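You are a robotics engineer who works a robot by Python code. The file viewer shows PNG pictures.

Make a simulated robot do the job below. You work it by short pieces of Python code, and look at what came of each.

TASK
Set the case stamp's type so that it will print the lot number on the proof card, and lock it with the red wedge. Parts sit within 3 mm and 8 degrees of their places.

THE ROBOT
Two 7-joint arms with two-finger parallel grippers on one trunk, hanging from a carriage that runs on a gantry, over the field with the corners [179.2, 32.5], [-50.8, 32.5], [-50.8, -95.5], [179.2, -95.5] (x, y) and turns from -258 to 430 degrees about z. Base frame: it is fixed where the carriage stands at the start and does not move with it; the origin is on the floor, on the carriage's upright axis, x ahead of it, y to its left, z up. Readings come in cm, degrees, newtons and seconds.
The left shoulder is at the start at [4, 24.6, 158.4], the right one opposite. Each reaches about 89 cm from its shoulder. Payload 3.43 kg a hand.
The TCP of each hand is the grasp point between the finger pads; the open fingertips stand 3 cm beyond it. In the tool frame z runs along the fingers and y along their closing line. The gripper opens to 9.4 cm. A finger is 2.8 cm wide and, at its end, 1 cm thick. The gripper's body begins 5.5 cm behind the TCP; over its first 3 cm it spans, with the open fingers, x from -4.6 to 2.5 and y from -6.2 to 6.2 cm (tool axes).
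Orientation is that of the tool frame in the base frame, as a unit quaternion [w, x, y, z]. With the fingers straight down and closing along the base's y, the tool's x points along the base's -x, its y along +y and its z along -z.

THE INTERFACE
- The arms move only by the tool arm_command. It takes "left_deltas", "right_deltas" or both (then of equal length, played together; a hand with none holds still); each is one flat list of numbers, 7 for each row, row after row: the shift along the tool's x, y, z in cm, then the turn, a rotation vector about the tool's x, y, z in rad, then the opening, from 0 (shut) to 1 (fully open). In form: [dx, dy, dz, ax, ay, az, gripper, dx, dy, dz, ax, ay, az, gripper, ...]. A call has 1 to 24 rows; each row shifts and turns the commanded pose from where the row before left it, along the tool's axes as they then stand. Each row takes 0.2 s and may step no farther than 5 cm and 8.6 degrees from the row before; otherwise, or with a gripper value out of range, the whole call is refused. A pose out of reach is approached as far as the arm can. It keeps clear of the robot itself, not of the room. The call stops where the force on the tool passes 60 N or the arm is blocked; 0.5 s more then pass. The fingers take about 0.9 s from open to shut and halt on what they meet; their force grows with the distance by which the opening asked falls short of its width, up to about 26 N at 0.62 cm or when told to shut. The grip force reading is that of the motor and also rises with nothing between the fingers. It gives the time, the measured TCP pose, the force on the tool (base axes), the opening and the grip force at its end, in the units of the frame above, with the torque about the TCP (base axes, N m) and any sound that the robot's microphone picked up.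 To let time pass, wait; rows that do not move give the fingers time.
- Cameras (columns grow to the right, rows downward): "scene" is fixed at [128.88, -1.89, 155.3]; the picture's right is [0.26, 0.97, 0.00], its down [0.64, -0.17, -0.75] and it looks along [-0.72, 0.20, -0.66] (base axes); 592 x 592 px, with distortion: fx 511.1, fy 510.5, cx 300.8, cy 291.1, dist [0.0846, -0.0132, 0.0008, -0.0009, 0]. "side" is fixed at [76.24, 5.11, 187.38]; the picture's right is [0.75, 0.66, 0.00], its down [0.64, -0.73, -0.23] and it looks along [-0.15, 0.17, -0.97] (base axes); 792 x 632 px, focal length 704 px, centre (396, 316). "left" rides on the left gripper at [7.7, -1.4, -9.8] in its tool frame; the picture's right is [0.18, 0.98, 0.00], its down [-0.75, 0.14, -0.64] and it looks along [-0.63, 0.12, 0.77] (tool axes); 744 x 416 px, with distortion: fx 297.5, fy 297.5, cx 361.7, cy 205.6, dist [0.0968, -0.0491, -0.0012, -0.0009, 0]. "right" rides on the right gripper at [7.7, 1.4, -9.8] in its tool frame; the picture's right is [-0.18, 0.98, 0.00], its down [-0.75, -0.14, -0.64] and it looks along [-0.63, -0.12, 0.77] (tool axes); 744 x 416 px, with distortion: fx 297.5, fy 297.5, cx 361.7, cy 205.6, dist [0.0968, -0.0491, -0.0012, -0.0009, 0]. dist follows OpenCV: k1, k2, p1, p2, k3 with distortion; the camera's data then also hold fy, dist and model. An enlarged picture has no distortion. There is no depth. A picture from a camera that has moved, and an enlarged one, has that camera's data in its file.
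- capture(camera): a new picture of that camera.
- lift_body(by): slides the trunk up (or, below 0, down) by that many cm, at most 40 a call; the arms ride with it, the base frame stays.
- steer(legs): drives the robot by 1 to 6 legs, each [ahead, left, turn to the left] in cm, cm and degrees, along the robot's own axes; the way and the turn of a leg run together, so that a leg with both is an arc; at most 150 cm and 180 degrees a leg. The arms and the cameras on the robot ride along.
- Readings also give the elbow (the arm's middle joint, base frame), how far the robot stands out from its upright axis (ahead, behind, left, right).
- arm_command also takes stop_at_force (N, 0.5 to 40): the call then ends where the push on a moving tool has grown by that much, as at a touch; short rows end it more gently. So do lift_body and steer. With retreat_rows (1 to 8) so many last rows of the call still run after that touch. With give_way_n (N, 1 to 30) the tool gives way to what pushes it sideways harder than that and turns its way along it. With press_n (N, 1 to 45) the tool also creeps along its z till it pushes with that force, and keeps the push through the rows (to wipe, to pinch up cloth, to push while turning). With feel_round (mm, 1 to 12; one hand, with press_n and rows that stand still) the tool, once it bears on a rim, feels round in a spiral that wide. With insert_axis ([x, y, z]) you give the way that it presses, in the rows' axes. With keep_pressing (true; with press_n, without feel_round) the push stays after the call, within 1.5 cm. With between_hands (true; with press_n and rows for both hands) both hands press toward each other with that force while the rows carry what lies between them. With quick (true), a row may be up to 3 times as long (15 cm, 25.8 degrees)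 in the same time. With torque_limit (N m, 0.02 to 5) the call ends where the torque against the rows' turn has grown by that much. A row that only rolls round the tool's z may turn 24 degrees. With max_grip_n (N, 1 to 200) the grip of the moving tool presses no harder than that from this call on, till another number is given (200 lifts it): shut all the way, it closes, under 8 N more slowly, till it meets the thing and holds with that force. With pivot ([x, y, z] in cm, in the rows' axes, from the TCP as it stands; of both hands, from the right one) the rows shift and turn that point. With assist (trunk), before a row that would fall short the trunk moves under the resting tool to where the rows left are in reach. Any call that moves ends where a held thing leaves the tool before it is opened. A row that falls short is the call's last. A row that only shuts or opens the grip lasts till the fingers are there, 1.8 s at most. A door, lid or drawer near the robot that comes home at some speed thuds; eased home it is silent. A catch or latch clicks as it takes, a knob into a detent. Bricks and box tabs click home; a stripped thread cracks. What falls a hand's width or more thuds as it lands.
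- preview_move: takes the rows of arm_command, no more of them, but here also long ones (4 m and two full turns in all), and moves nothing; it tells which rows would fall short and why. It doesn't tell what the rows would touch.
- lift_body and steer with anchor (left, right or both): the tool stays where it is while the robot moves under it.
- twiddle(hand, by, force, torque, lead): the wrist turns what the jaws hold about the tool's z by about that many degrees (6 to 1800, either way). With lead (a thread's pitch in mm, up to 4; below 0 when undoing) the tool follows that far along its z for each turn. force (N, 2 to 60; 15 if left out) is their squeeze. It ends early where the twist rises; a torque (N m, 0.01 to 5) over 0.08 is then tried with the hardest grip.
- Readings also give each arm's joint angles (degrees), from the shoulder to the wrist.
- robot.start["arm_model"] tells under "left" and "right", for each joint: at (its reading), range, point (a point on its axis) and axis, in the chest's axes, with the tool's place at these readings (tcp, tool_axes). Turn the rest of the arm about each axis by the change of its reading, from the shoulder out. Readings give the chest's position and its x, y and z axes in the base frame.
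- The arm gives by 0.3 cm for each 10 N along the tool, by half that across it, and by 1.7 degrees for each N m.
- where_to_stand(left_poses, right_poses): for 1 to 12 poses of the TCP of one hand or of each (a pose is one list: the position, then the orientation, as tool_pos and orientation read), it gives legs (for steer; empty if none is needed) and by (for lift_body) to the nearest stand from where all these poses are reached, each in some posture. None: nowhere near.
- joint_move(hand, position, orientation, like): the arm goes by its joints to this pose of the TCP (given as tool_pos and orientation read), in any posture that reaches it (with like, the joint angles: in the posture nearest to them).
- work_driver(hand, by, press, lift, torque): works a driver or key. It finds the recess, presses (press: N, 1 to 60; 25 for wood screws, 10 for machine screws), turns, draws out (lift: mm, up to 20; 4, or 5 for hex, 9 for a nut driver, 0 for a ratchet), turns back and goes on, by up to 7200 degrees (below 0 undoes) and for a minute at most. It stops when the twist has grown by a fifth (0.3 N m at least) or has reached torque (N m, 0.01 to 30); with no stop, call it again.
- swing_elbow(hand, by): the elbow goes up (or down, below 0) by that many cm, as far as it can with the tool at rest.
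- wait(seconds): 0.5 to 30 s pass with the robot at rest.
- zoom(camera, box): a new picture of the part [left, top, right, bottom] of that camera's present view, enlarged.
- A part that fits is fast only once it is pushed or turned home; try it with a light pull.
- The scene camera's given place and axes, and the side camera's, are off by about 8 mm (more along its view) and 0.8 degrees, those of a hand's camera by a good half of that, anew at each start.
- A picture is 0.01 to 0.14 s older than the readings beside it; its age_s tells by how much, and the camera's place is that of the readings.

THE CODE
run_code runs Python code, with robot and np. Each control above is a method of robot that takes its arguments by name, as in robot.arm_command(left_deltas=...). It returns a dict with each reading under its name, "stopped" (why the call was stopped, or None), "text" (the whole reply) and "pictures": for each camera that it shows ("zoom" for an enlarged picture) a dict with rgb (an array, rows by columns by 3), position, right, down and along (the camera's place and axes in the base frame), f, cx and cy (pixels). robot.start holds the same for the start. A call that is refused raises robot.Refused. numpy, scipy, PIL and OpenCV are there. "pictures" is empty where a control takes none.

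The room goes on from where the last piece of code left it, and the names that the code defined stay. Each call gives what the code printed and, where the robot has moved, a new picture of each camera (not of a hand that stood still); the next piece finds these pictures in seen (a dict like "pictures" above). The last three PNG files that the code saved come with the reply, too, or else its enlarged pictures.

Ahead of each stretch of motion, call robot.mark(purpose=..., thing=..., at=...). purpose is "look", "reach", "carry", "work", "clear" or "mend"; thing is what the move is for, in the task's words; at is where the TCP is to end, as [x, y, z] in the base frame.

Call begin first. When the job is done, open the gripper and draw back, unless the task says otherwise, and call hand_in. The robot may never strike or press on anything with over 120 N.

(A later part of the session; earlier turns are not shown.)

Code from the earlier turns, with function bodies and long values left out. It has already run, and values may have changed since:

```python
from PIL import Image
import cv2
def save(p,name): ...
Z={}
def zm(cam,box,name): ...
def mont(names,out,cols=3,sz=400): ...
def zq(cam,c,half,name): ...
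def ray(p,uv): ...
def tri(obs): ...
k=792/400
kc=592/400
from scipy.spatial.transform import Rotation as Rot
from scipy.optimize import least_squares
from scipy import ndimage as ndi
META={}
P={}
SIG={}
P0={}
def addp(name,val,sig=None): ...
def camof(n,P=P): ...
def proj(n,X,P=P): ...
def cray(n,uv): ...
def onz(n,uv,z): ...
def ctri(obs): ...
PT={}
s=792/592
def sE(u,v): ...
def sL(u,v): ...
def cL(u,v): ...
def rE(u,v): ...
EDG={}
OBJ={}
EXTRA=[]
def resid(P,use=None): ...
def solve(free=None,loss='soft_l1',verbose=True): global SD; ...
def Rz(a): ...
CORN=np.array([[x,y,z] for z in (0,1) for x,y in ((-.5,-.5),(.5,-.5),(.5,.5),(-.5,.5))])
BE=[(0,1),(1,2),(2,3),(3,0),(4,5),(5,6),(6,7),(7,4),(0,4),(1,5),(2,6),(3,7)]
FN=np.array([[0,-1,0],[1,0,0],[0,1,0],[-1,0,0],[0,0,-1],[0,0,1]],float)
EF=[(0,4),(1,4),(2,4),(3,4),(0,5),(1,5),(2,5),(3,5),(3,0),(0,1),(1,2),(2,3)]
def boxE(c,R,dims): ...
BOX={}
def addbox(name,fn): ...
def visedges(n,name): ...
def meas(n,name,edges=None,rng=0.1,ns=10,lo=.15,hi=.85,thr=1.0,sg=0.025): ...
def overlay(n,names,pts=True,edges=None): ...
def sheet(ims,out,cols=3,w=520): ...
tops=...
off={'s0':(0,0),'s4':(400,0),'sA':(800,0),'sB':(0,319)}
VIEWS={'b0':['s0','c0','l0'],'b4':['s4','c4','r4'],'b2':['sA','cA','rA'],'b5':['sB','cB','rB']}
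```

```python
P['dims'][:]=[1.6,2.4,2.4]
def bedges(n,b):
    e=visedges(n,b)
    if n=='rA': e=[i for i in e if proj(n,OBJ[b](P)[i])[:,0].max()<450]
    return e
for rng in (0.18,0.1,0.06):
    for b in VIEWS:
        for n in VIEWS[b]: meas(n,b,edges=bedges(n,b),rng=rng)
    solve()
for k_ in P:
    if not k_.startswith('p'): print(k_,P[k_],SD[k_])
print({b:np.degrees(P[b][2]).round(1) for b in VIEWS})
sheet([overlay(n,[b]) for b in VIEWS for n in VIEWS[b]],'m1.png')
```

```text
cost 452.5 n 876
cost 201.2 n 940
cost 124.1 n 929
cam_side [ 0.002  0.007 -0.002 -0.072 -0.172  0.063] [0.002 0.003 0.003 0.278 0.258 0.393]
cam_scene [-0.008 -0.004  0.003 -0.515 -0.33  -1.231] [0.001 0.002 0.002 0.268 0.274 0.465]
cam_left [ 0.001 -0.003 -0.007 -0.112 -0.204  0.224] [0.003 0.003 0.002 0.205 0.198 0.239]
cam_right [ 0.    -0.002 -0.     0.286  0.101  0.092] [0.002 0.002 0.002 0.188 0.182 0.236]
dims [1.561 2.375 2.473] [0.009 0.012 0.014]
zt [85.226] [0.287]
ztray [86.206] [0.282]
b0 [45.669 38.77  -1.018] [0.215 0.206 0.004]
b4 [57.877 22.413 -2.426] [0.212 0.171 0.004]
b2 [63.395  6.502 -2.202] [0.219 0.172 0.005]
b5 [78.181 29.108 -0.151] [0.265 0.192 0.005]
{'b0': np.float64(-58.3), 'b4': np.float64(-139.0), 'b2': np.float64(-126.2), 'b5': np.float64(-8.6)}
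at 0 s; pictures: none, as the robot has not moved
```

View /workdir/runs/start0/m1.png

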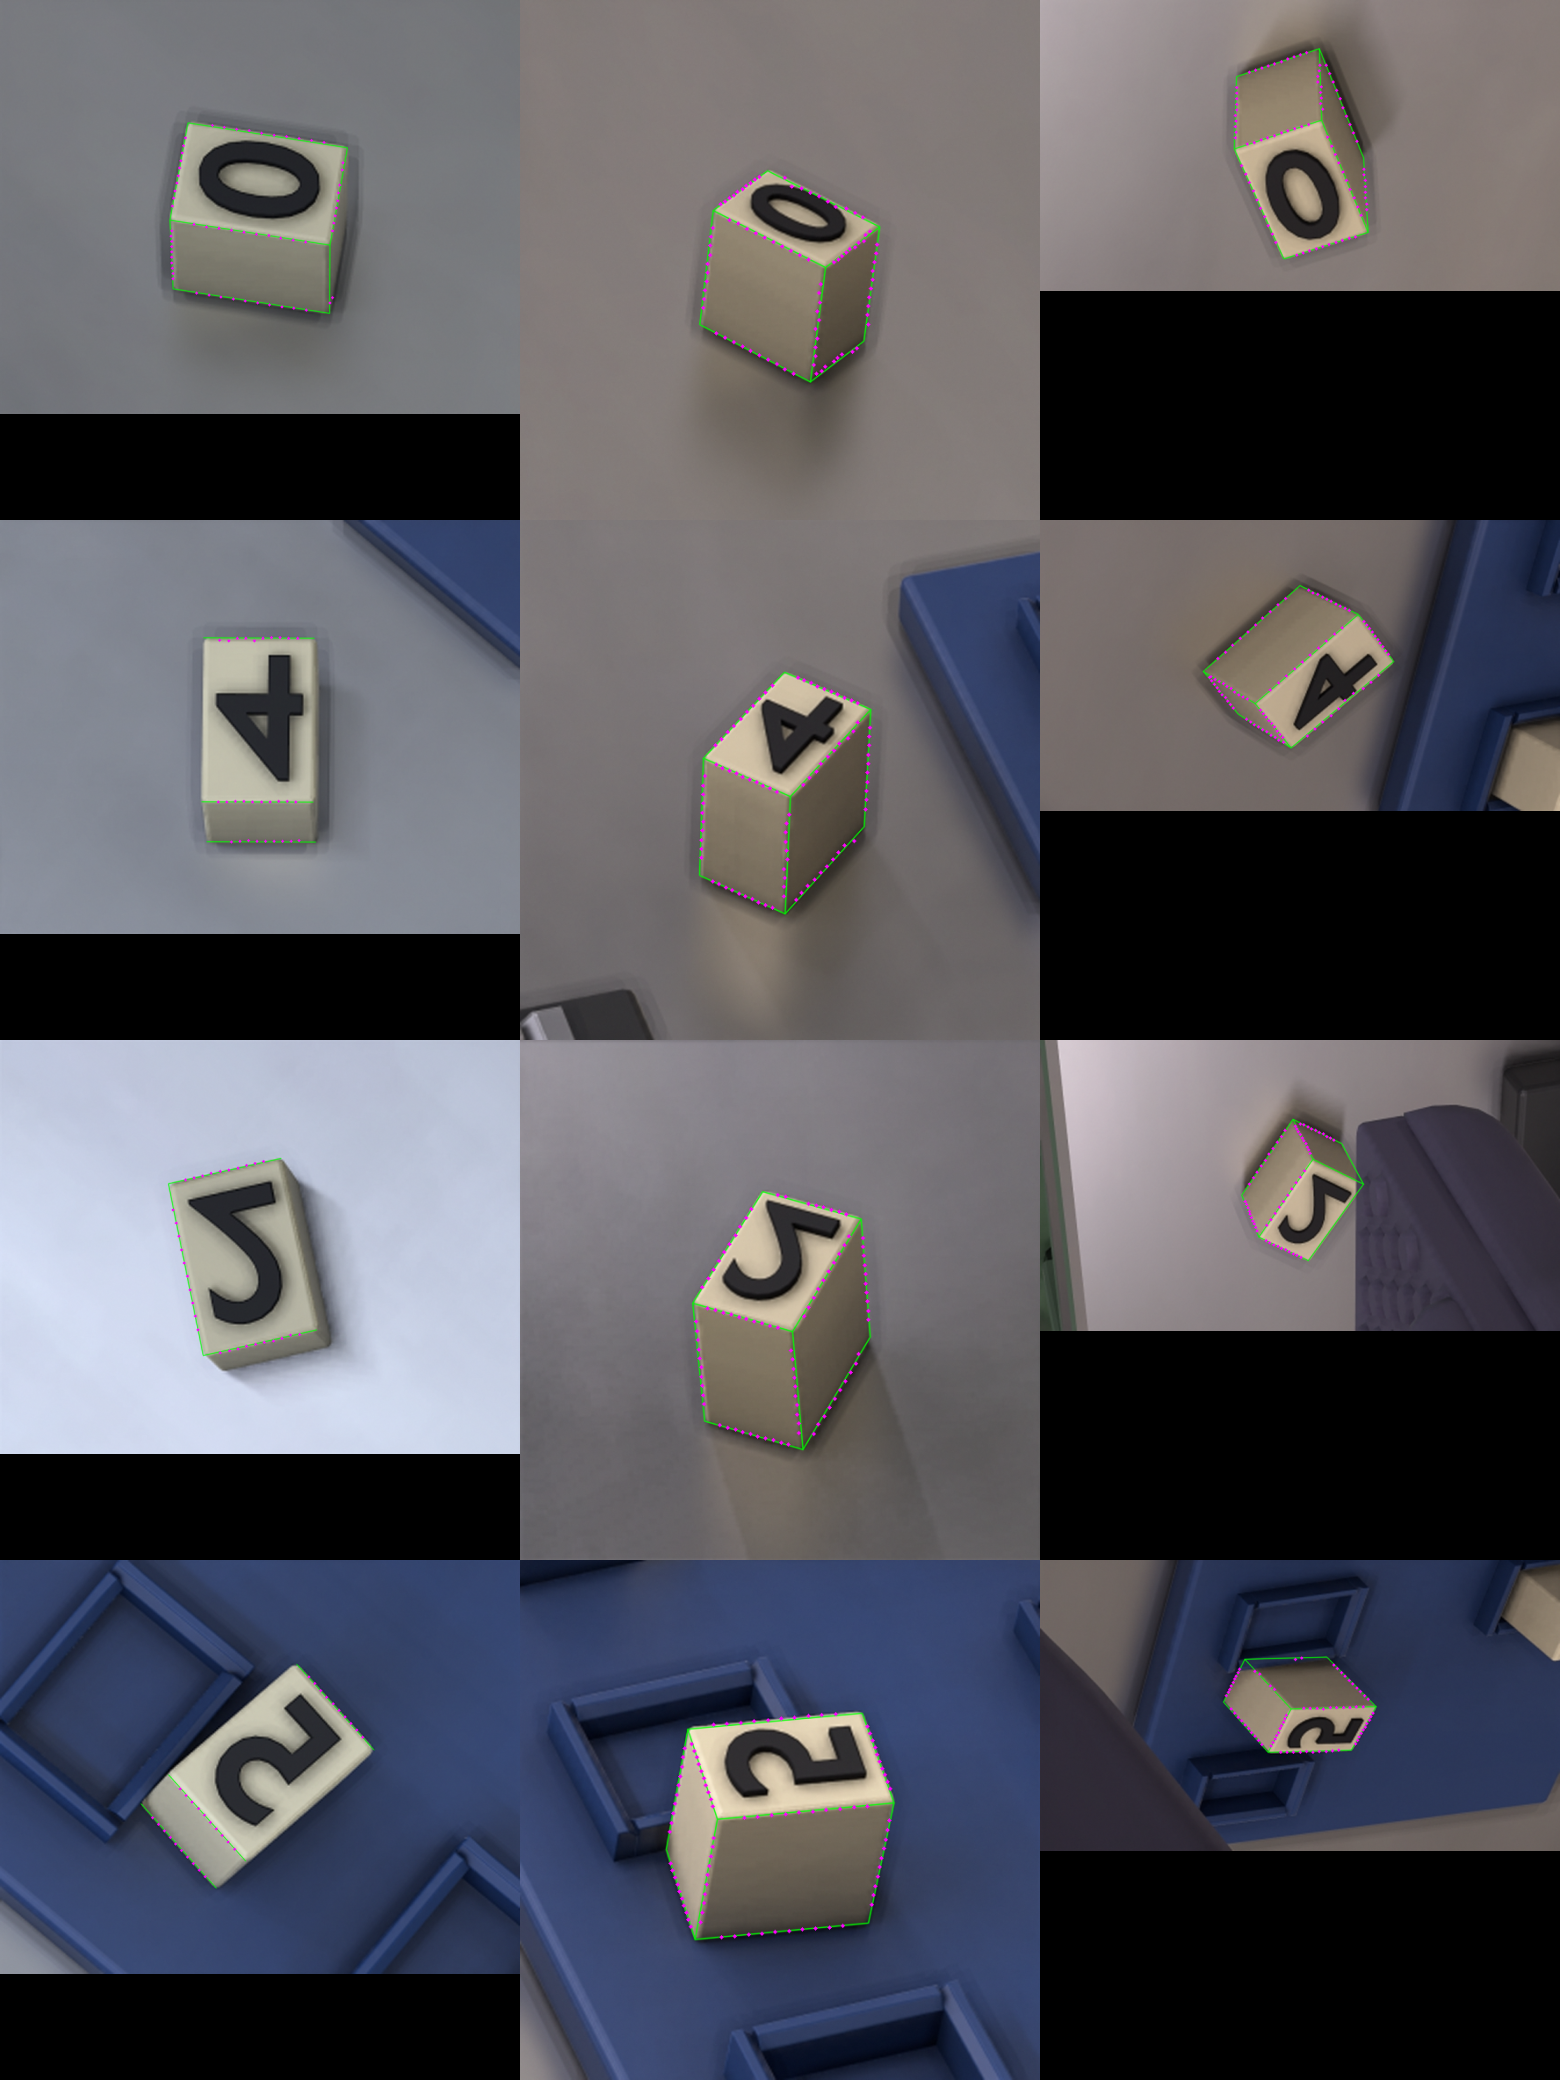

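```python
def visedges(n,name):
    c,R,d=BOX[name](P);E=OBJ[name](P);o,_=camof(n);out=[]
    for i in range(12):
        v=o-E[i].mean(0);v/=np.linalg.norm(v)
        a,b=[(R@FN[f])@v for f in EF[i]]
        if max(a,b)>0.15 and not (0.02<min(a,b)<0.07): out.append(i)
    return out
for q in PT: print(q,P['pt_'+q])
zr=np.mean([P['pt_r_'+q][2] for q in ('mm','mp','pm','pp')]);print('rail top',zr)
def T(*obs):
    X,e=ctri(obs);print(X,e);return X
print('end wall top outer'); T(('cE',(190,211)),sE(181,891)); T(('cE',(359,177)),sE(303,755))
print('floor corner'); T(('cE',(369,270)),sE(338,800))
print('LOT top'); T(cL(728,63),sL(683,742));T(cL(887,30),sL(785,627));T(cL(835,345),sL(952,986));T(cL(1001,307),sL(1058,862))
print('base top');T(('cE',(18,241)),sE(5,962));T(('cE',(480,151)),('a',(250,52)))
print('wedge top')
def sW(u,v): return ('sW2',((u-592)*s,v*s))
WT=[T(sW(969,147),('cW2',(443,203))),T(sW(1023,259),('cW2',(431,333))),T(sW(838,349),('cW2',(179,297))),T(sW(785,236),('cW2',(192,167)))]
print([np.linalg.norm(WT[i]-WT[i-1]).round(3) for i in range(4)])
for uv in [(764,236),(763,256),(792,318),(817,346),(945,146)]:
    print(uv,[onz(*sW(*uv),z)[:2] for z in (85.23,86.0)])
for uv in [(168,403),(418,437)]: print(uv,[onz('cW2',uv,z)[:2] for z in (85.23,86.0)])
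```

```text
boltA [60.326 15.4   85.855]
r_mm [62.941 13.457 87.945]
r_mp [62.942 17.329 87.948]
r_pm [77.72  13.439 88.016]
r_pp [77.701 17.338 87.938]
T1 [72.637 14.533 89.483]
T2 [72.036 16.29  89.473]
L1 [76.615 16.306 89.451]
L2 [76.622 14.56  89.421]
boltB [80.217 15.413 85.843]
g0 [45.658 38.774 87.853]
g4 [57.609 23.383 87.849]
g2 [62.346  6.593 87.864]
g5 [78.66  29.974 88.82 ]
W [90.243 16.369 87.558]
rail top 87.96178647607964
end wall top outer
[62.953 14.168 87.937] [0.002, 0.002]
[62.965 16.636 87.972] [0.002, 0.002]
floor corner
[63.57  16.625 86.697] [0.008, 0.008]
LOT top
[71.615 14.254 89.24 ] [0.013, 0.013]
[71.649 16.584 89.286] [0.004, 0.004]
[77.007 14.186 89.349] [0.034, 0.034]
[77.009 16.583 89.392] [0.002, 0.002]
base top
[61.625 11.973 86.638] [0.011, 0.011]
[61.599 18.824 86.619] [0.023, 0.023]
wedge top
[90.248 16.368 87.566] [0.006, 0.006]
[91.502 15.802 87.551] [0.006, 0.006]
[90.529 13.64  87.559] [0.01, 0.01]
[89.271 14.2   87.591] [0.004, 0.004]
[np.float64(2.378), np.float64(1.376), np.float64(2.371), np.float64(1.377)]
(764, 236) [array([89.398, 14.255]), array([89.298, 14.186])]
(763, 256) [array([89.533, 14.07 ]), array([89.432, 14.003])]
(792, 318) [array([90.235, 13.746]), array([90.128, 13.681])]
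(817, 346) [array([90.657, 13.692]), array([90.547, 13.628])]
(945, 146) [array([90.361, 16.459]), array([90.253, 16.374])]
(168, 403) [array([90.265, 13.74 ]), array([90.689, 13.563])]
(418, 437) [array([91.234, 15.923]), array([91.648, 15.723])]
at 0 s; pictures: none, as the robot has not moved
```

```python
RD=np.diag([-1.,1,-1])
def Rtool(psi): return Rz(np.radians(psi))@RD
def quat(R): q=Rot.from_matrix(R).as_quat(); return [q[3],q[0],q[1],q[2]]
def Rq(q): return Rot.from_quat([q[1],q[2],q[3],q[0]]).as_matrix()
poses=[([45.7,38.8,89.8],-58),([57.9,22.4,89.8],-139),([63.4,6.5,89.8],-126),([78.2,29.1,90.8],-9),([90.4,15,89.6],-24),([70.5,15.4,91.3],0),([64,15.4,91.3],0)]
r=robot.where_to_stand(left_poses=[list(p)+quat(Rtool(a)) for p,a in poses]);print(r['text'])
AM=robot.start['arm_model']['left']
def fk(q):
    R=np.eye(3);t=np.zeros(3);el=None
    for i in range(7):
        a=np.array(AM['axis'][i]);p=np.array(AM['point'][i])
        if i==3: el=R@p+t
        Ri=Rot.from_rotvec(a/np.linalg.norm(a)*np.radians(q[i]-AM['at'][i])).as_matrix()
        t=R@(p-Ri@p)+t;R=R@Ri
    return R@np.array(AM['tcp'])+t,R@np.array(AM['tool_axes']).T,el
rg=np.array(AM['range'])
def ik(p,psi,q0):
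    def f(q):
        t,R,_=fk(q);return np.r_[t-p,30*Rot.from_matrix(R@Rtool(psi).T).as_rotvec(),0.002*(q-q0)*[1,1,1,.3,1,.3,.05]]
    s_=least_squares(f,q0,bounds=(rg[:,0],rg[:,1]));return s_.x,np.linalg.norm(s_.fun[:6])
for st in ([30,-10,145],[34,-12,146],[42,-12,158.4]):
    print(st)
    for p,a in poses:
        q,e=ik(np.array(p)-st,a,np.array(AM['at']));print('  ',p,q.round(0),round(e,2),(fk(q)[2]+st).round(0))
zq('left',(238,150),70,'lf1');zq('left',(475,190),70,'lf2');zq('scene',(339,146),16,'cf1');zq('scene',(385,141),16,'cf2')
sheet([Z[n]['rgb'].astype(np.uint8) for n in ['lf1','lf2']],'m2.png',cols=2,w=744)
sheet([Z[n]['rgb'].astype(np.uint8) for n in ['cf1','cf2']],'m3.png',cols=2,w=592)
```

```text
legs: [[37.5, -7.5, 0.0]]
by: -20.0
[30, -10, 145]
   [45.7, 38.8, 89.8] [ -10.  -18.   59.  110.   13.  -90. -132.] 0.0 [ 30.   7. 112.]
   [57.9, 22.4, 89.8] [ -23.   -7.   16.  113.    1.  -89. -157.] 0.0 [ 24.  11. 113.]
   [63.4, 6.5, 89.8] [ -14.    3.  -13.  106.   -8.  -91. -105.] 0.0 [ 29.  16. 111.]
   [78.2, 29.1, 90.8] [ 12.   4.  18.  78.   1. -91. -28.] 0.0 [ 44.  18. 113.]
   [90.4, 15, 89.6] [ 34.  -0.   1.  45.   3. -79. -27.] 0.0 [ 56.  15. 119.]
   [70.5, 15.4, 91.3] [ -5.  -0.   2.  99.  -3. -94.   1.] 0.0 [ 34.  14. 111.]
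   [64, 15.4, 91.3] [-16.  -1.   3. 109.  -4. -93.   1.] 0.0 [ 28.  14. 112.]
[34, -12, 146]
   [45.7, 38.8, 89.8] [  -7.  -19.   69.  108.   14.  -88. -143.] 0.0 [ 35.   5. 113.]
   [57.9, 22.4, 89.8] [ -26.  -12.   23.  114.    2.  -85. -167.] 0.0 [ 26.   7. 115.]
   [63.4, 6.5, 89.8] [ -22.    5.  -11.  110.   -6.  -88. -108.] 0.0 [ 28.  15. 113.]
   [78.2, 29.1, 90.8] [  7.   3.  22.  83.   2. -90. -33.] 0.0 [ 45.  15. 113.]
   [90.4, 15, 89.6] [ 25.   1.   2.  57.   2. -82. -28.] 0.0 [ 55.  13. 117.]
   [70.5, 15.4, 91.3] [-11.  -1.   5. 103.  -2. -92.  -3.] 0.0 [ 34.  12. 112.]
   [64, 15.4, 91.3] [-22.  -3.   6. 112.  -2. -90.  -4.] 0.0 [ 28.  11. 113.]
[42, -12, 158.4]
   [45.7, 38.8, 89.8] [-37.   8.  43.  80. -45. -46. -57.] 0.0 [ 28.  19. 131.]
   [57.9, 22.4, 89.8] [ -29.  -14.   30.   95.   -7.  -63. -166.] 0.0 [ 32.   6. 128.]
   [63.4, 6.5, 89.8] [ -28.   -3.   -9.   92.   16.  -64. -134.] 0.0 [ 33.  10. 127.]
   [78.2, 29.1, 90.8] [ -0.   0.  27.  71.  -1. -71. -35.] 0.0 [ 49.  14. 125.]
   [90.4, 15, 89.6] [ 18.  -1.   5.  46.   6. -64. -34.] 0.0 [ 59.  12. 127.]
   [70.5, 15.4, 91.3] [-19.  -4.   7.  90.   4. -70. -12.] 0.0 [ 38.  11. 125.]
   [64, 15.4, 91.3] [-28.  -7.   9.  96.   5. -67. -16.] 0.0 [ 33.   9. 127.]
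at 0 s; pictures: scene, side, m2.png, m3.png
```

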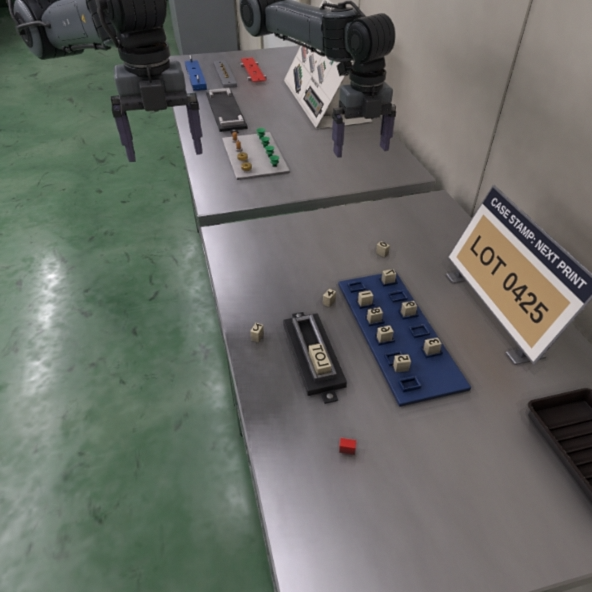

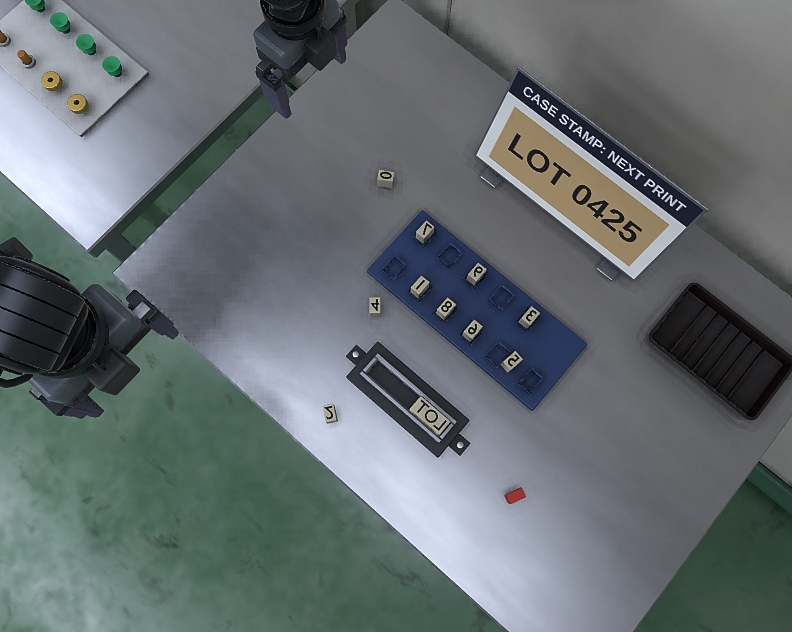

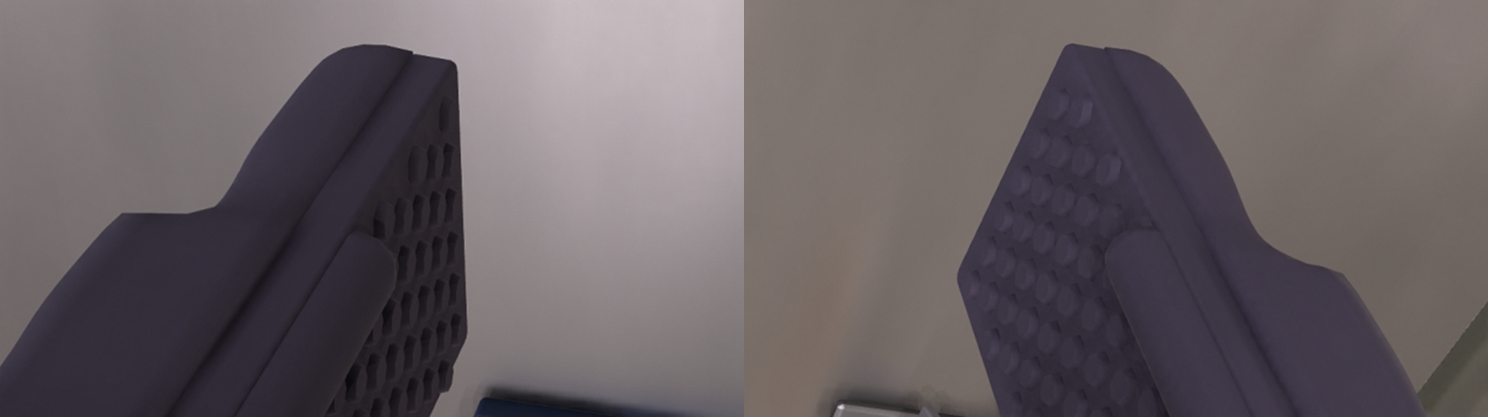

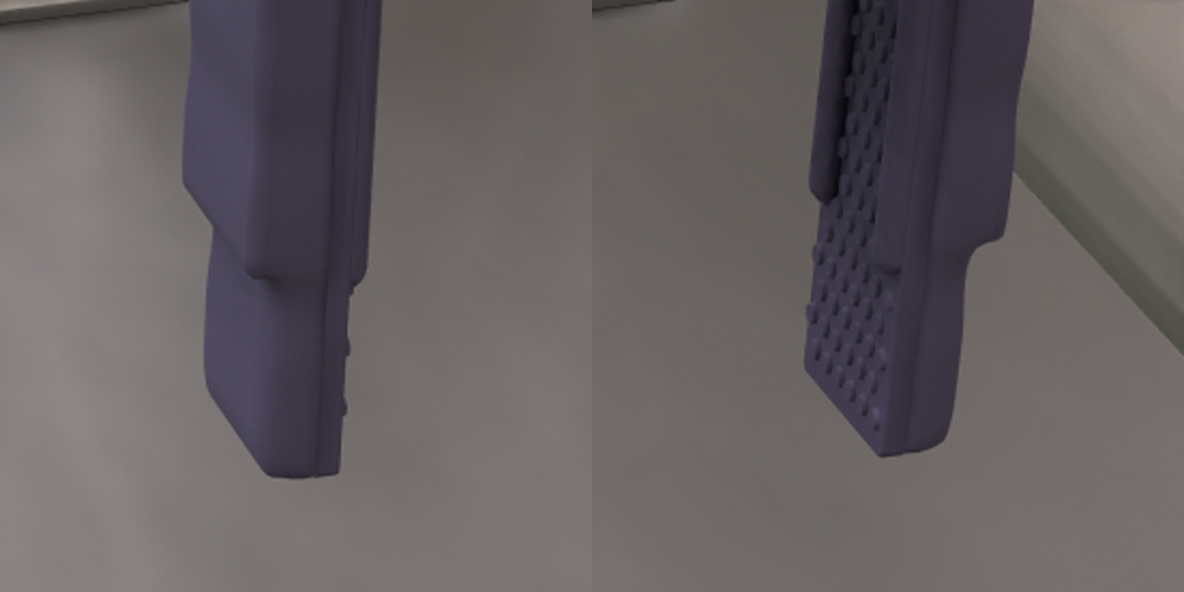

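```python
for n,c in dict(lf1='left',lf2='left',cf1='scene',cf2='scene').items(): META[n]=(c,0)
addp('fing',[1.4,4.7,3.0,0.0],[.06,.1,.1,.03])
TP={0:(np.array(robot.start['left_tool_pos']),Rq(robot.start['left_orientation']))}
def toolpose(pid,P=P):
    # the hand's pose with the same small correction as its camera at that stop
    t,R=TP[pid];d=P['pose_left_%d'%pid];Rc=R@RC;oc=t+R@OC
    Rn=Rc@Rot.from_rotvec(d[:3]).as_matrix()@Rc.T
    return oc+Rc@d[3:]+Rn@(t-oc),Rn@R
p=Z['l0'];RC=TP[0][1].T@np.array([p['right'],p['down'],p['along']]).T;OC=TP[0][1].T@(p['position']-TP[0][0]);print(OC,RC.T)
FO=[('lf1',1,-1,(456,61)),('lf1',-1,-1,(467,336)),('lf2',1,1,(324,44)),('lf2',-1,1,(213,277)),('cf1',-1,-1,(340,474)),('cf2',-1,1,(288,458)),('cf2',1,1,(212,370))]
def fres(P):
    a,b,c,x0=P['fing'];t,R=toolpose(0,P);r=[]
    for n,sx,sy,uv in FO:
        X=t+R@[sx*a+x0,sy*b,c];r.append((proj(n,X,P)[0]-uv)/(0.03*Z[n]['f']/np.linalg.norm(X-Z[n]['position'])))
    return np.concatenate(r)
EXTRA.append(fres)
addp('hold',[70.33,15.39,0.0,87.96]);addp('hdim',[14.77,3.88,1.3])
addbox('rails',lambda P:(np.r_[P['hold'][:2],P['hold'][3]-P['hdim'][2]],Rz(P['hold'][2]),P['hdim']))
addp('lot',[74.32,15.4,0.0,89.25]);addp('ldim',[5.4,2.38])
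addbox('lot',lambda P:(np.r_[P['lot'][:2],P['lot'][3]-1.0],Rz(P['lot'][2]),np.r_[P['ldim'],1.0]))
addp('bW',[90.39,15.0,np.radians(-24.2),87.57]);addp('wdim',[1.38,2.38])
addbox('bW',lambda P:(np.r_[P['bW'][:2],P['bW'][3]-.9],Rz(P['bW'][2]),np.r_[P['wdim'],.9]))
TOP=[4,5,6,7]
for rng in (0.08,0.05):
    for b in VIEWS:
        for n in VIEWS[b]: meas(n,b,edges=bedges(n,b),rng=rng)
    for n in ['cW2','sW2']: meas(n,'bW',edges=TOP,rng=rng)
    for n in ['cL','sL']: meas(n,'lot',edges=TOP,rng=rng)
    for n in ['cL','sL','cE','sE']: meas(n,'rails',edges=TOP,rng=rng,ns=24,lo=.03,hi=.97)
    meas('rE','rails',edges=[6,7],rng=rng,ns=24,lo=.03,hi=.97)
    SIG['hdim']=np.array([1,1,.02])
    solve()
def show():
    for k_ in P:
        if not k_.startswith('pt_'): print(k_,P[k_],SD.get(k_))
show();print(fres(P))
sheet([overlay(n,['rails','lot'],edges=TOP) for n in ['cE','cL','sE','sL']]+[overlay(n,['bW']) for n in ['cW2','sW2']],'m4.png',cols=2,w=592)
```

```text
[ 7.72 -1.22 -9.76] [[ 0.183  0.983 -0.002]
 [-0.754  0.139 -0.642]
 [-0.631  0.119  0.767]]
cost 190.8 n 1336
cost 130.7 n 1308
cam_side [ 0.001  0.009 -0.002 -0.142 -0.205  0.054] [0.002 0.002 0.002 0.217 0.208 0.339]
cam_scene [-0.009 -0.002  0.002 -0.485 -0.244 -1.376] [0.001 0.002 0.001 0.208 0.153 0.403]
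cam_left [-0.003  0.    -0.006 -0.101 -0.347  0.328] [0.002 0.002 0.002 0.035 0.073 0.098]
pose_left_0 [-0.    -0.    -0.    -0.002 -0.002  0.   ] [0.001 0.001 0.001 0.03  0.03  0.03 ]
cam_right [-0.001 -0.     0.001  0.298  0.042  0.26 ] [0.002 0.002 0.002 0.147 0.132 0.111]
pose_right_0 [-0.    -0.     0.     0.004  0.001  0.001] [0.001 0.001 0.001 0.03  0.03  0.03 ]
dims [1.574 2.382 2.476] [0.007 0.009 0.011]
zt [85.007] [0.136]
ztray [86.031] [0.136]
b0 [45.801 38.929 -1.016] [0.068 0.049 0.004]
b4 [58.025 22.537 -2.421] [0.103 0.074 0.004]
b2 [63.551  6.592 -2.195] [0.131 0.124 0.004]
b5 [78.371 29.239 -0.148] [0.166 0.094 0.004]
fing [ 1.366  4.782  2.965 -0.001] [0.016 0.024 0.091 0.03 ]
hold [70.476 15.511  0.002 87.741] [0.144 0.105 0.002 0.13 ]
hdim [14.782  3.889  1.3  ] [0.056 0.016 0.02 ]
lot [74.5   15.515  0.002 89.117] [0.158 0.11  0.004 0.127]
ldim [5.407 2.391] [0.022 0.012]
bW [90.588 15.101 -0.424 87.379] [0.214 0.134 0.007 0.132]
wdim [1.414 2.409] [0.01  0.012]
[ 0.226  0.139  0.008 -0.154 -0.479 -0.258 -0.384 -0.244 -0.105  0.317  0.48   0.075  0.266 -1.367]
at 0 s; pictures: m4.png
```

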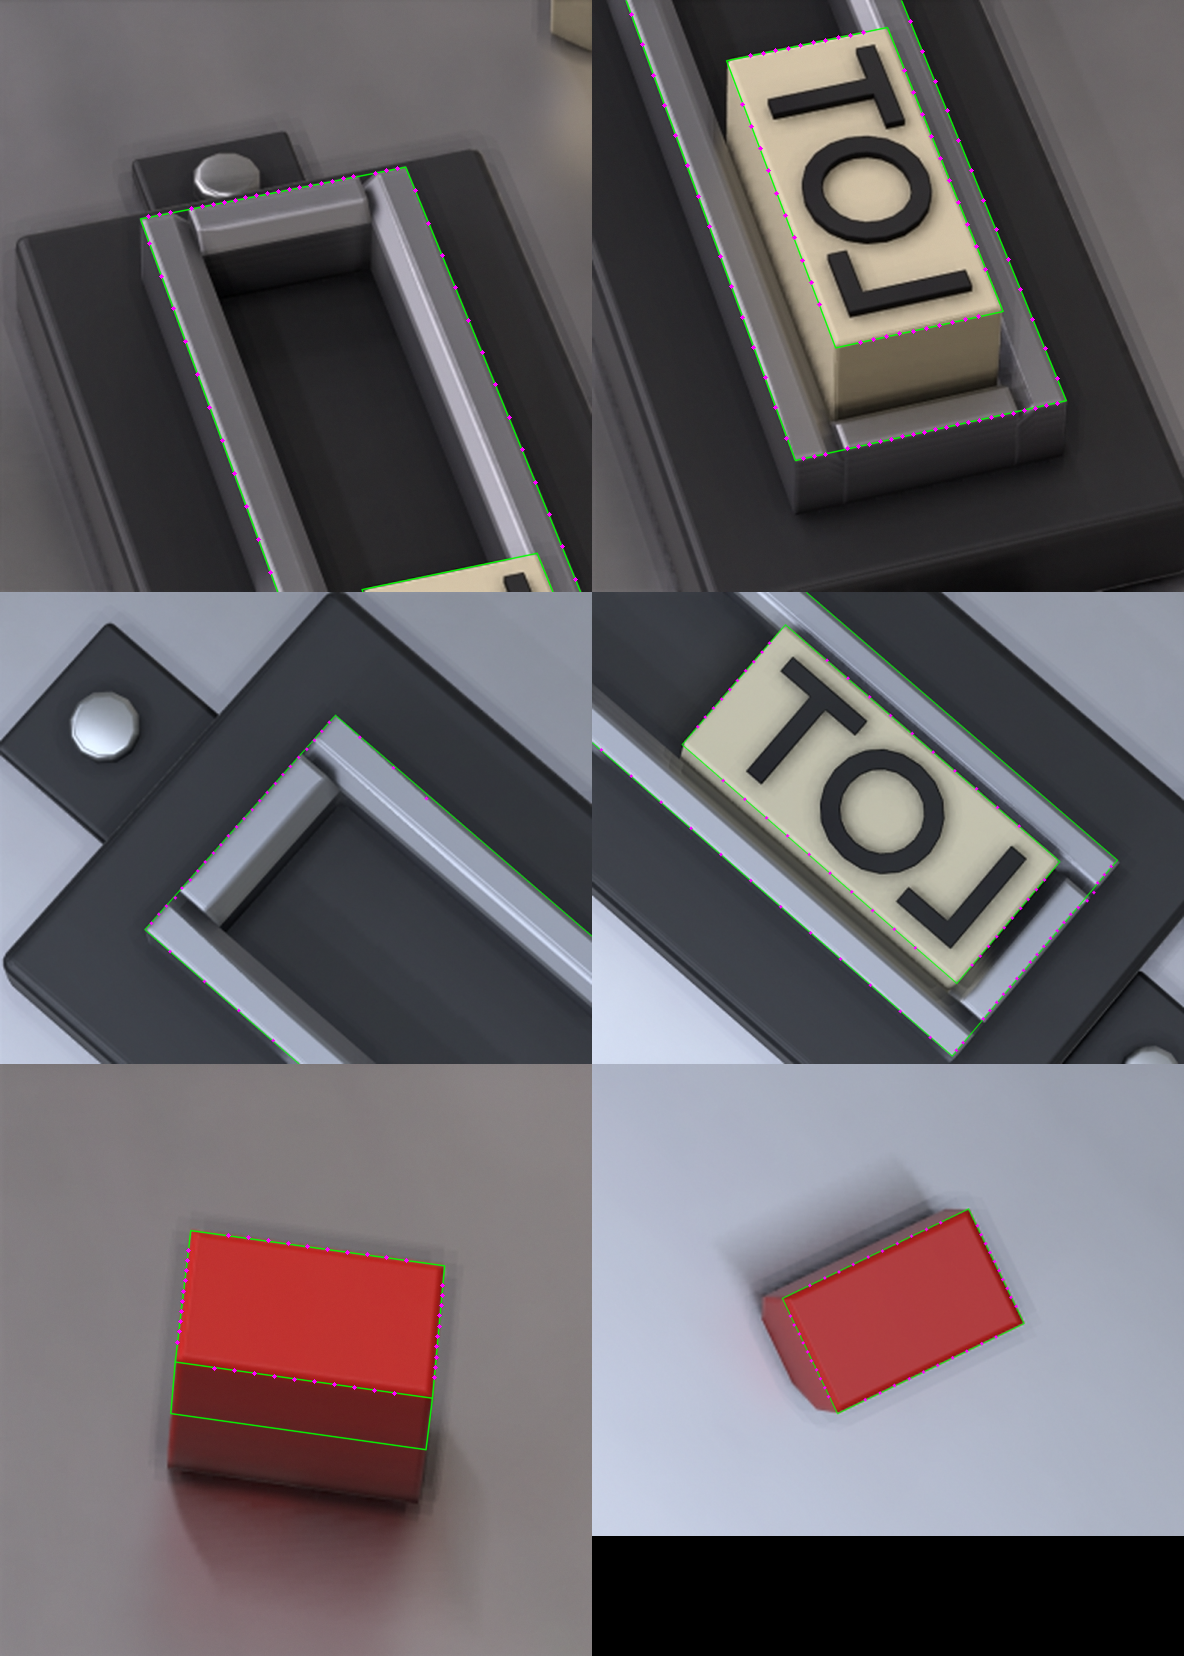

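```python
for h in ['left','right']:
    p=robot.start['pictures'][h];print({k_:v for k_,v in p.items() if k_!='rgb'})
    print(robot.start[h+'_tool_pos'],robot.start[h+'_orientation'])
r=robot.capture(camera='left');print(r['text']);print({k_:v for k_,v in r['pictures']['left'].items() if k_!='rgb'})
print(r.keys())
print(Z['lf1']['position'],Z['l0']['position'])
```

```text
{'position': array([ 27.41,  34.91, 117.81]), 'right': array([-0.183,  0.983,  0.002]), 'down': array([0.754, 0.139, 0.642]), 'along': array([ 0.631,  0.119, -0.767]), 'f': 297.5, 'cx': 361.7, 'cy': 205.6, 'fy': 297.5, 'dist': array([ 0.097, -0.049, -0.001, -0.001,  0.   ]), 'model': 'radial', 'age_s': 0.026}
[35.13, 36.13, 108.05] [0.0, 0.0, 1.0, 0.0]
{'position': array([ 41.18,  -2.2 , 129.24]), 'right': array([ 0.184,  0.983, -0.001]), 'down': array([ 0.753, -0.141,  0.642]), 'along': array([ 0.631, -0.119, -0.766]), 'f': 297.5, 'cx': 361.7, 'cy': 205.6, 'fy': 297.5, 'dist': array([ 0.097, -0.049, -0.001, -0.001,  0.   ]), 'model': 'radial', 'age_s': 0.049}
[48.98, -3.64, 119.53] [0.0, -0.001, 1.0, 0.0]
taken
{'position': array([ 27.41,  34.91, 117.81]), 'right': array([-0.183,  0.983,  0.002]), 'down': array([0.754, 0.139, 0.642]), 'along': array([ 0.631,  0.119, -0.767]), 'f': 297.5, 'cx': 361.7, 'cy': 205.6, 'fy': 297.5, 'dist': array([ 0.097, -0.049, -0.001, -0.001,  0.   ]), 'model': 'radial', 'age_s': 0.026}
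dict_keys(['stopped', 'text', 'taken', 'pictures'])
[ 27.41  34.91 117.81] [ 27.41  34.91 117.81]
at 0 s; pictures: none, as the robot has not moved
```

```python
OC=np.array([7.7,-1.4,-9.8])
def regpose(pid,p,r):
    Rc=np.array([p['right'],p['down'],p['along']]).T;R=Rc@RC.T
    TP[pid]=(np.array(p['position'])-R@OC,R);RDG[pid]=np.array(r['left_tool_pos'])
    addp('pose_left_%d'%pid,np.zeros(6),[.0015,.0015,.0015,.07,.07,.07])
RDG={}
regpose(0,Z['l0'],robot.start);SIG['pose_right_0']=SIG['pose_left_0'].copy()
EXTRA.append(lambda P: np.concatenate([(toolpose(i,P)[0]-RDG[i])/.07 for i in RDG]))
solve();show()
zm('scene',[150,20,450,320],'cfar');META['cfar']=('scene',0);zm('side',[0,0,792,632],'sall');META['sall']=('side',0);META['card']=('side',0)
f=592/300
for uv in [(318,128),(284,85),(370,122),(200,218),(441,181)]: print(uv,onz('cfar',((uv[0]-150)*f,(uv[1]-20)*f),85))
for uv in [(485,185),(610,279),(115,272),(95,250),(400,0),(147,73)]: print(uv,onz('sall',uv,85))
```

```text
cost 132.3 n 1311
cam_side [ 0.001  0.009 -0.002 -0.096 -0.24  -0.01 ] [0.002 0.002 0.002 0.219 0.21  0.345]
cam_scene [-0.009 -0.002  0.002 -0.425 -0.224 -1.458] [0.001 0.002 0.001 0.216 0.158 0.41 ]
cam_left [-0.002  0.001 -0.005  0.074 -0.357  0.347] [0.002 0.002 0.002 0.037 0.074 0.099]
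pose_left_0 [-0.    -0.001 -0.001 -0.073  0.001 -0.016] [0.001 0.001 0.001 0.057 0.05  0.05 ]
cam_right [-0.001 -0.     0.001  0.33   0.03   0.238] [0.002 0.002 0.002 0.156 0.142 0.131]
pose_right_0 [-0.    -0.     0.     0.026  0.002  0.007] [0.001 0.001 0.001 0.068 0.068 0.069]
dims [1.576 2.385 2.479] [0.007 0.01  0.011]
zt [84.963] [0.143]
ztray [85.988] [0.142]
b0 [45.804 39.034 -1.016] [0.077 0.07  0.004]
b4 [58.038 22.621 -2.421] [0.108 0.085 0.004]
b2 [63.568  6.657 -2.195] [0.136 0.129 0.004]
b5 [78.408 29.327 -0.148] [0.171 0.105 0.004]
fing [ 1.367  4.789  2.964 -0.001] [0.016 0.025 0.091 0.03 ]
hold [70.503 15.585  0.002 87.7  ] [0.149 0.113 0.002 0.136]
hdim [14.798  3.893  1.3  ] [0.058 0.016 0.02 ]
lot [74.531 15.588  0.001 89.078] [0.163 0.117 0.004 0.134]
ldim [5.413 2.393] [0.023 0.012]
bW [90.637 15.17  -0.425 87.338] [0.219 0.141 0.007 0.138]
wdim [1.416 2.412] [0.01  0.012]
(318, 128) [-19.016  43.229  85.   ]
(284, 85) [-57.219  41.512  85.   ]
(370, 122) [-18.75   60.682  85.   ]
(200, 218) [21.515  1.    85.   ]
(441, 181) [21.189 65.819 85.   ]
(485, 185) [57.728 48.924 85.   ]
(610, 279) [81.719 49.622 85.   ]
(115, 272) [24.65   1.099 85.   ]
(95, 250) [19.845  1.524 85.   ]
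(400, 0) [26.008 65.169 85.   ]
(147, 73) [ 4.208 27.813 85.   ]
at 0 s; pictures: cfar.png, sall.png
```

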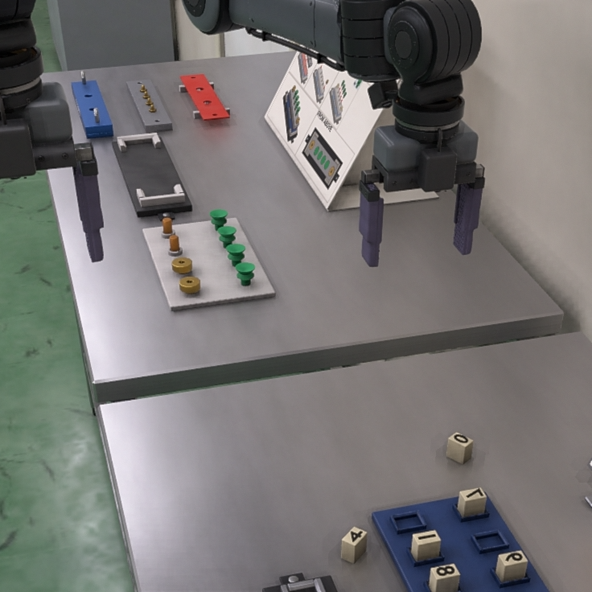

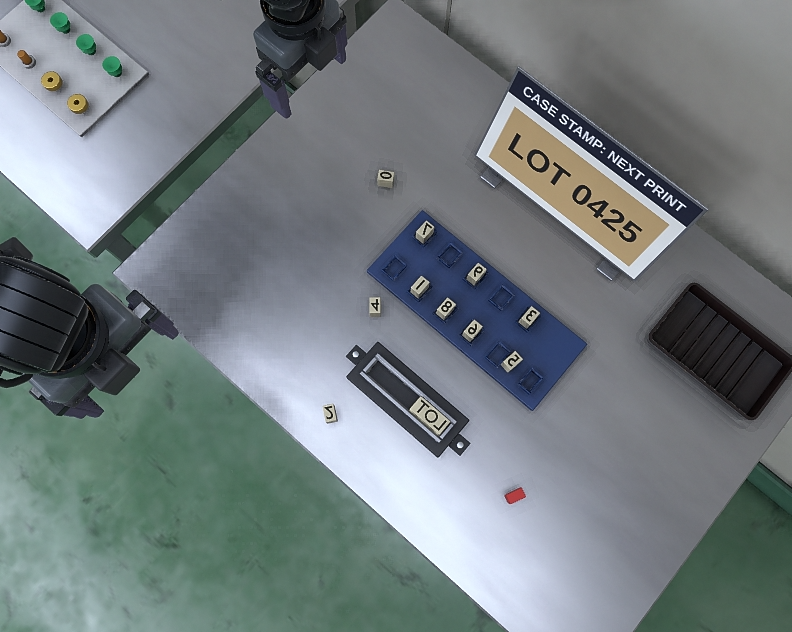

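```python
from scipy.spatial.transform import Slerp
from scipy.interpolate import BSpline
ST={}
def upd(r):
    ST['r']=r;ST['p']=np.array(r['left_tool_pos'],float);ST['R']=Rq(r['left_orientation']);ST['gap']=r['left_finger_gap']
upd(robot.start);ST['g']=1.0
def brief(r):
    R=Rq(r['left_orientation']);v=np.degrees(Rot.from_matrix(R@RD.T).as_euler('ZYX'))
    print('t',r['t'],'stopped',r['stopped'],'pos',r['left_tool_pos'],'yaw/tilt',v.round(2),'F',r['left_force'],'M',r['left_wrist_torque'],'gap',r['left_finger_gap'],'grip',r['left_finger_force'],'q',r['left_joint angles'])
def path(ctrl,psi=None,g=None,vmax=3.6,n=None,rot=(0,1),gr=(0,1),p0=None,R0=None,R1=None):
    # smooth curve from the present pose through the control points; eased; turn and opening on the way
    p0=ST['p'] if p0 is None else p0;R0=ST['R'] if R0 is None else R0
    C=np.vstack([p0]+[np.array(c,float) for c in ctrl]);kd=min(2,len(C)-1)
    kn=np.r_[[0]*kd,np.linspace(0,1,len(C)-kd+1),[1]*kd];cur=BSpline(kn,C,kd)(np.linspace(0,1,400))
    sl=np.r_[0,np.cumsum(np.linalg.norm(np.diff(cur,axis=0),axis=1))]
    R1=R1 if R1 is not None else R0 if psi is None else Rtool(psi);w=Rot.from_matrix(R0.T@R1).as_rotvec()
    g0=ST['g'];g1=g0 if g is None else g/9.4
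    def ease(u,a=.25):
        u=np.clip(u,0,1);v=1/(1-a)
        return np.where(u<a,v*u*u/(2*a),np.where(u>1-a,1-v*(1-u)**2/(2*a),v*(u-a/2)))
    for N in ([n] if n else range(2,49)):
        u=np.arange(N+1)/N;e=ease(u)
        pos=np.stack([np.interp(e*sl[-1],sl,cur[:,i]) for i in range(3)],1)
        er=ease((u-rot[0])/(rot[1]-rot[0]),.12)
        if np.linalg.norm(np.diff(pos,axis=0),axis=1).max()<=vmax and np.diff(er).max()*np.linalg.norm(w)<=np.radians(8.5): break
    Rs=[R0@Rot.from_rotvec(w*x).as_matrix() for x in er];gs=g0+(g1-g0)*np.clip((u-gr[0])/(gr[1]-gr[0]),0,1)
    rows=[np.r_[Rs[i].T@(pos[i+1]-pos[i]),Rot.from_matrix(Rs[i].T@Rs[i+1]).as_rotvec(),gs[i+1]] for i in range(N)]
    return np.array(rows),pos
def run(rows,**kw):
    rows=np.atleast_2d(rows);r=robot.arm_command(left_deltas=[float(x) for x in rows.ravel()],**kw);ST['g']=float(rows[-1,6]);upd(r);brief(r);return r
def prev(rows): print(len(rows),robot.preview_move(left_deltas=[float(x) for x in np.asarray(rows).ravel()])['text'])
def graspxy(b,off):
    a=np.degrees(P[b][2]);return P[b][:2]+off*Rtool(a)[:2,0],a
xy,a=graspxy('b0',0.65)
robot.mark(purpose='reach',thing='type 0',at=[*map(float,xy),89.6])
r=robot.lift_body(by=-12);upd(r);brief(r);print(r['text'])
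rows,pos=path([[*xy,96],[*xy,92.3]],psi=a,g=4.4);prev(rows)
```

```text
t 2.0 stopped None pos [35.17, 36.21, 96.25] yaw/tilt [0. 0. 0.] F [0.4, -0.1, -0.3] M [0.01, -0.04, 0.03] gap 9.4 grip 0.1 q [-9.7, -3.2, 19.4, 109.4, 1.6, -99.2, -21.2]
t: 2.0
left_tool_pos: [35.17, 36.21, 96.25]
left_orientation: [0.0, 0.0, 1.0, 0.0]
left_force: [0.4, -0.1, -0.3]
left_wrist_torque: [0.01, -0.04, 0.03]
left_finger_gap: 9.4
left_finger_force: 0.1
left_joint angles: [-9.7, -3.2, 19.4, 109.4, 1.6, -99.2, -21.2]
left_elbow: [0.97, 23.94, 112.46]
right_tool_pos: [48.94, -3.6, 107.51]
right_orientation: [0.0, -0.001, 1.0, 0.0]
right_force: [-0.8, 0.1, -0.2]
right_wrist_torque: [0.03, 0.01, 0.01]
right_finger_gap: 9.4
right_finger_force: 0.0
right_joint angles: [19.8, -6.9, -26.8, 91.4, 7.9, -112.2, 20.2]
right_elbow: [18.2, -19.12, 115.81]
trunk travel left (down, up): [-61.7, 16.4]
robot x, y, heading: [0.18, -0.13, -0.3]
stands out: [53.8, 9.4, 42.3, 31.0]
chest position: [0.14, -0.03, 146.35]
chest axes: [[1.0, 0.0, 0.0001], [0.0, 1.0, 0.0], [-0.0001, 0.0, 1.0]]
8 every row is in reach
at 2 s; pictures: scene, right, left, side
```

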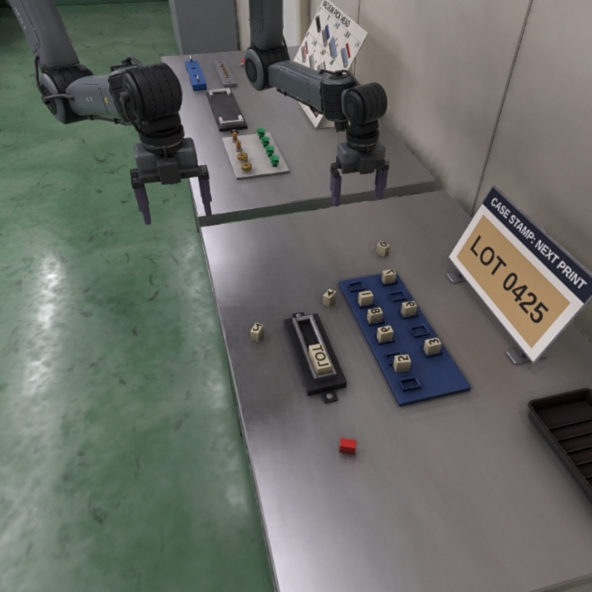

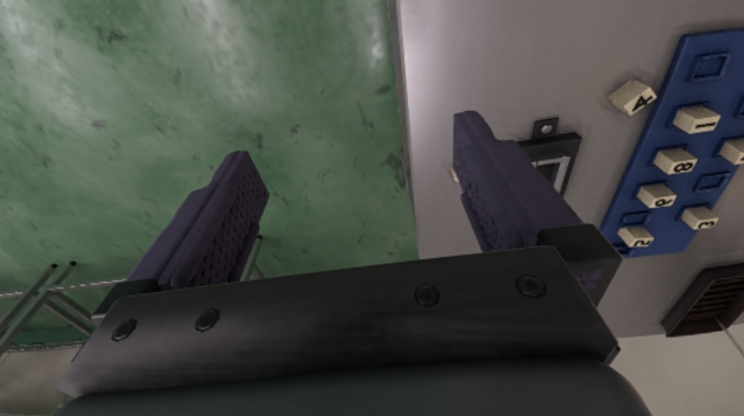

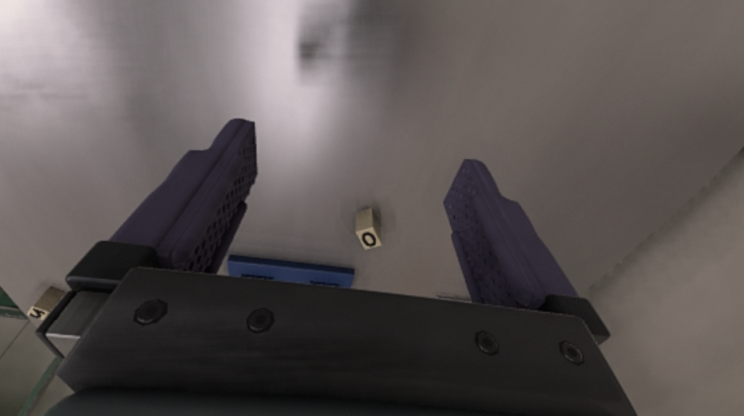

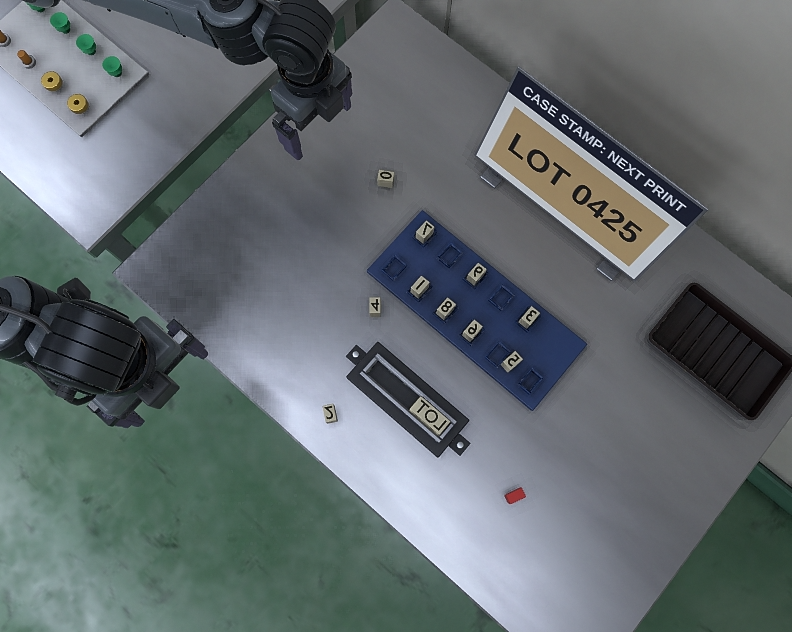

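```python
PID=[0]
def newstop():
    PID[0]+=1;p=robot.capture(camera='left')['pictures']['left'];regpose(PID[0],p,ST['r']);ST['pic']=p
    print('stop',PID[0],'cam-derived tcp',TP[PID[0]][0],'reading',RDG[PID[0]])
def rawpix(cam,X):
    p=ST['pic'] if cam=='left' else robot.start['pictures'][cam]
    R=np.array([p['right'],p['down'],p['along']]).T;d=P['cam_'+cam]
    q=(np.asarray(X)-p['position']-R@d[3:])@(R@Rot.from_rotvec(d[:3]).as_matrix());x,y=q[:2]/q[2]
    k1,k2=(p['dist'][:2] if 'dist' in p else (0,0));r2=x*x+y*y;m=1+k1*r2+k2*r2*r2
    return np.array([p['cx']+p['f']*x*m,p['cy']+p['f']*y*m]),q[2],p['f']
def look(cam,X,halfcm,name):
    uv,dz,f=rawpix(cam,X);W,H={'side':(792,632),'scene':(592,592)}.get(cam,(744,416))
    h=halfcm*f/dz*W/H;hv=h*H/W
    uv=np.clip(uv,[h,hv],[W-h,H-hv]);zq(cam,[float(uv[0]),float(uv[1])],float(h),name);META[name]=(cam,PID[0] if cam=='left' else 0);return name
def ctr(b): c,R,d=BOX[b](P);return c+R@[0,0,d[2]/2]
newstop()
look('left',ctr('b0'),2.6,'l0_1')
for rng in (0.2,0.08,0.05): meas('l0_1','b0',rng=rng);solve()
print(P['b0'],P['zt'],P['cam_left'],P['pose_left_1'])
sheet([overlay('l0_1',['b0'])],'m5.png',cols=1,w=744)
ST['p']=toolpose(PID[0])[0];print(ST['p'])
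xy,a=graspxy('b0',0.65)
rows,pos=path([[*xy,96],[*xy,92.0]],psi=a,g=4.4);print(pos[-1],a)
r=run(rows)
```

```text
stop 1 cam-derived tcp [35.078 36.089 96.075] reading [35.17 36.21 96.25]
cost 290.3 n 1406
cost 148.0 n 1408
cost 147.9 n 1410
[45.801 38.977 -1.014] [84.98] [-0.002 -0.    -0.006  0.098 -0.351  0.379] [-0.    -0.    -0.     0.079  0.077 -0.008]
[35.117 36.176 96.133]
[45.457 39.529 92.   ] -58.09109798177385
t 4.1 stopped None pos [45.42, 39.5, 92.05] yaw/tilt [-58.15   0.2   -0.11] F [0.1, 0.5, 0.3] M [-0.02, -0.02, -0.02] gap 4.4 grip 0.0 q [8.3, 3.3, 23.6, 82.1, -22.0, -91.3, -60.0]
at 4 s; pictures: scene, left, side, m5.png
```

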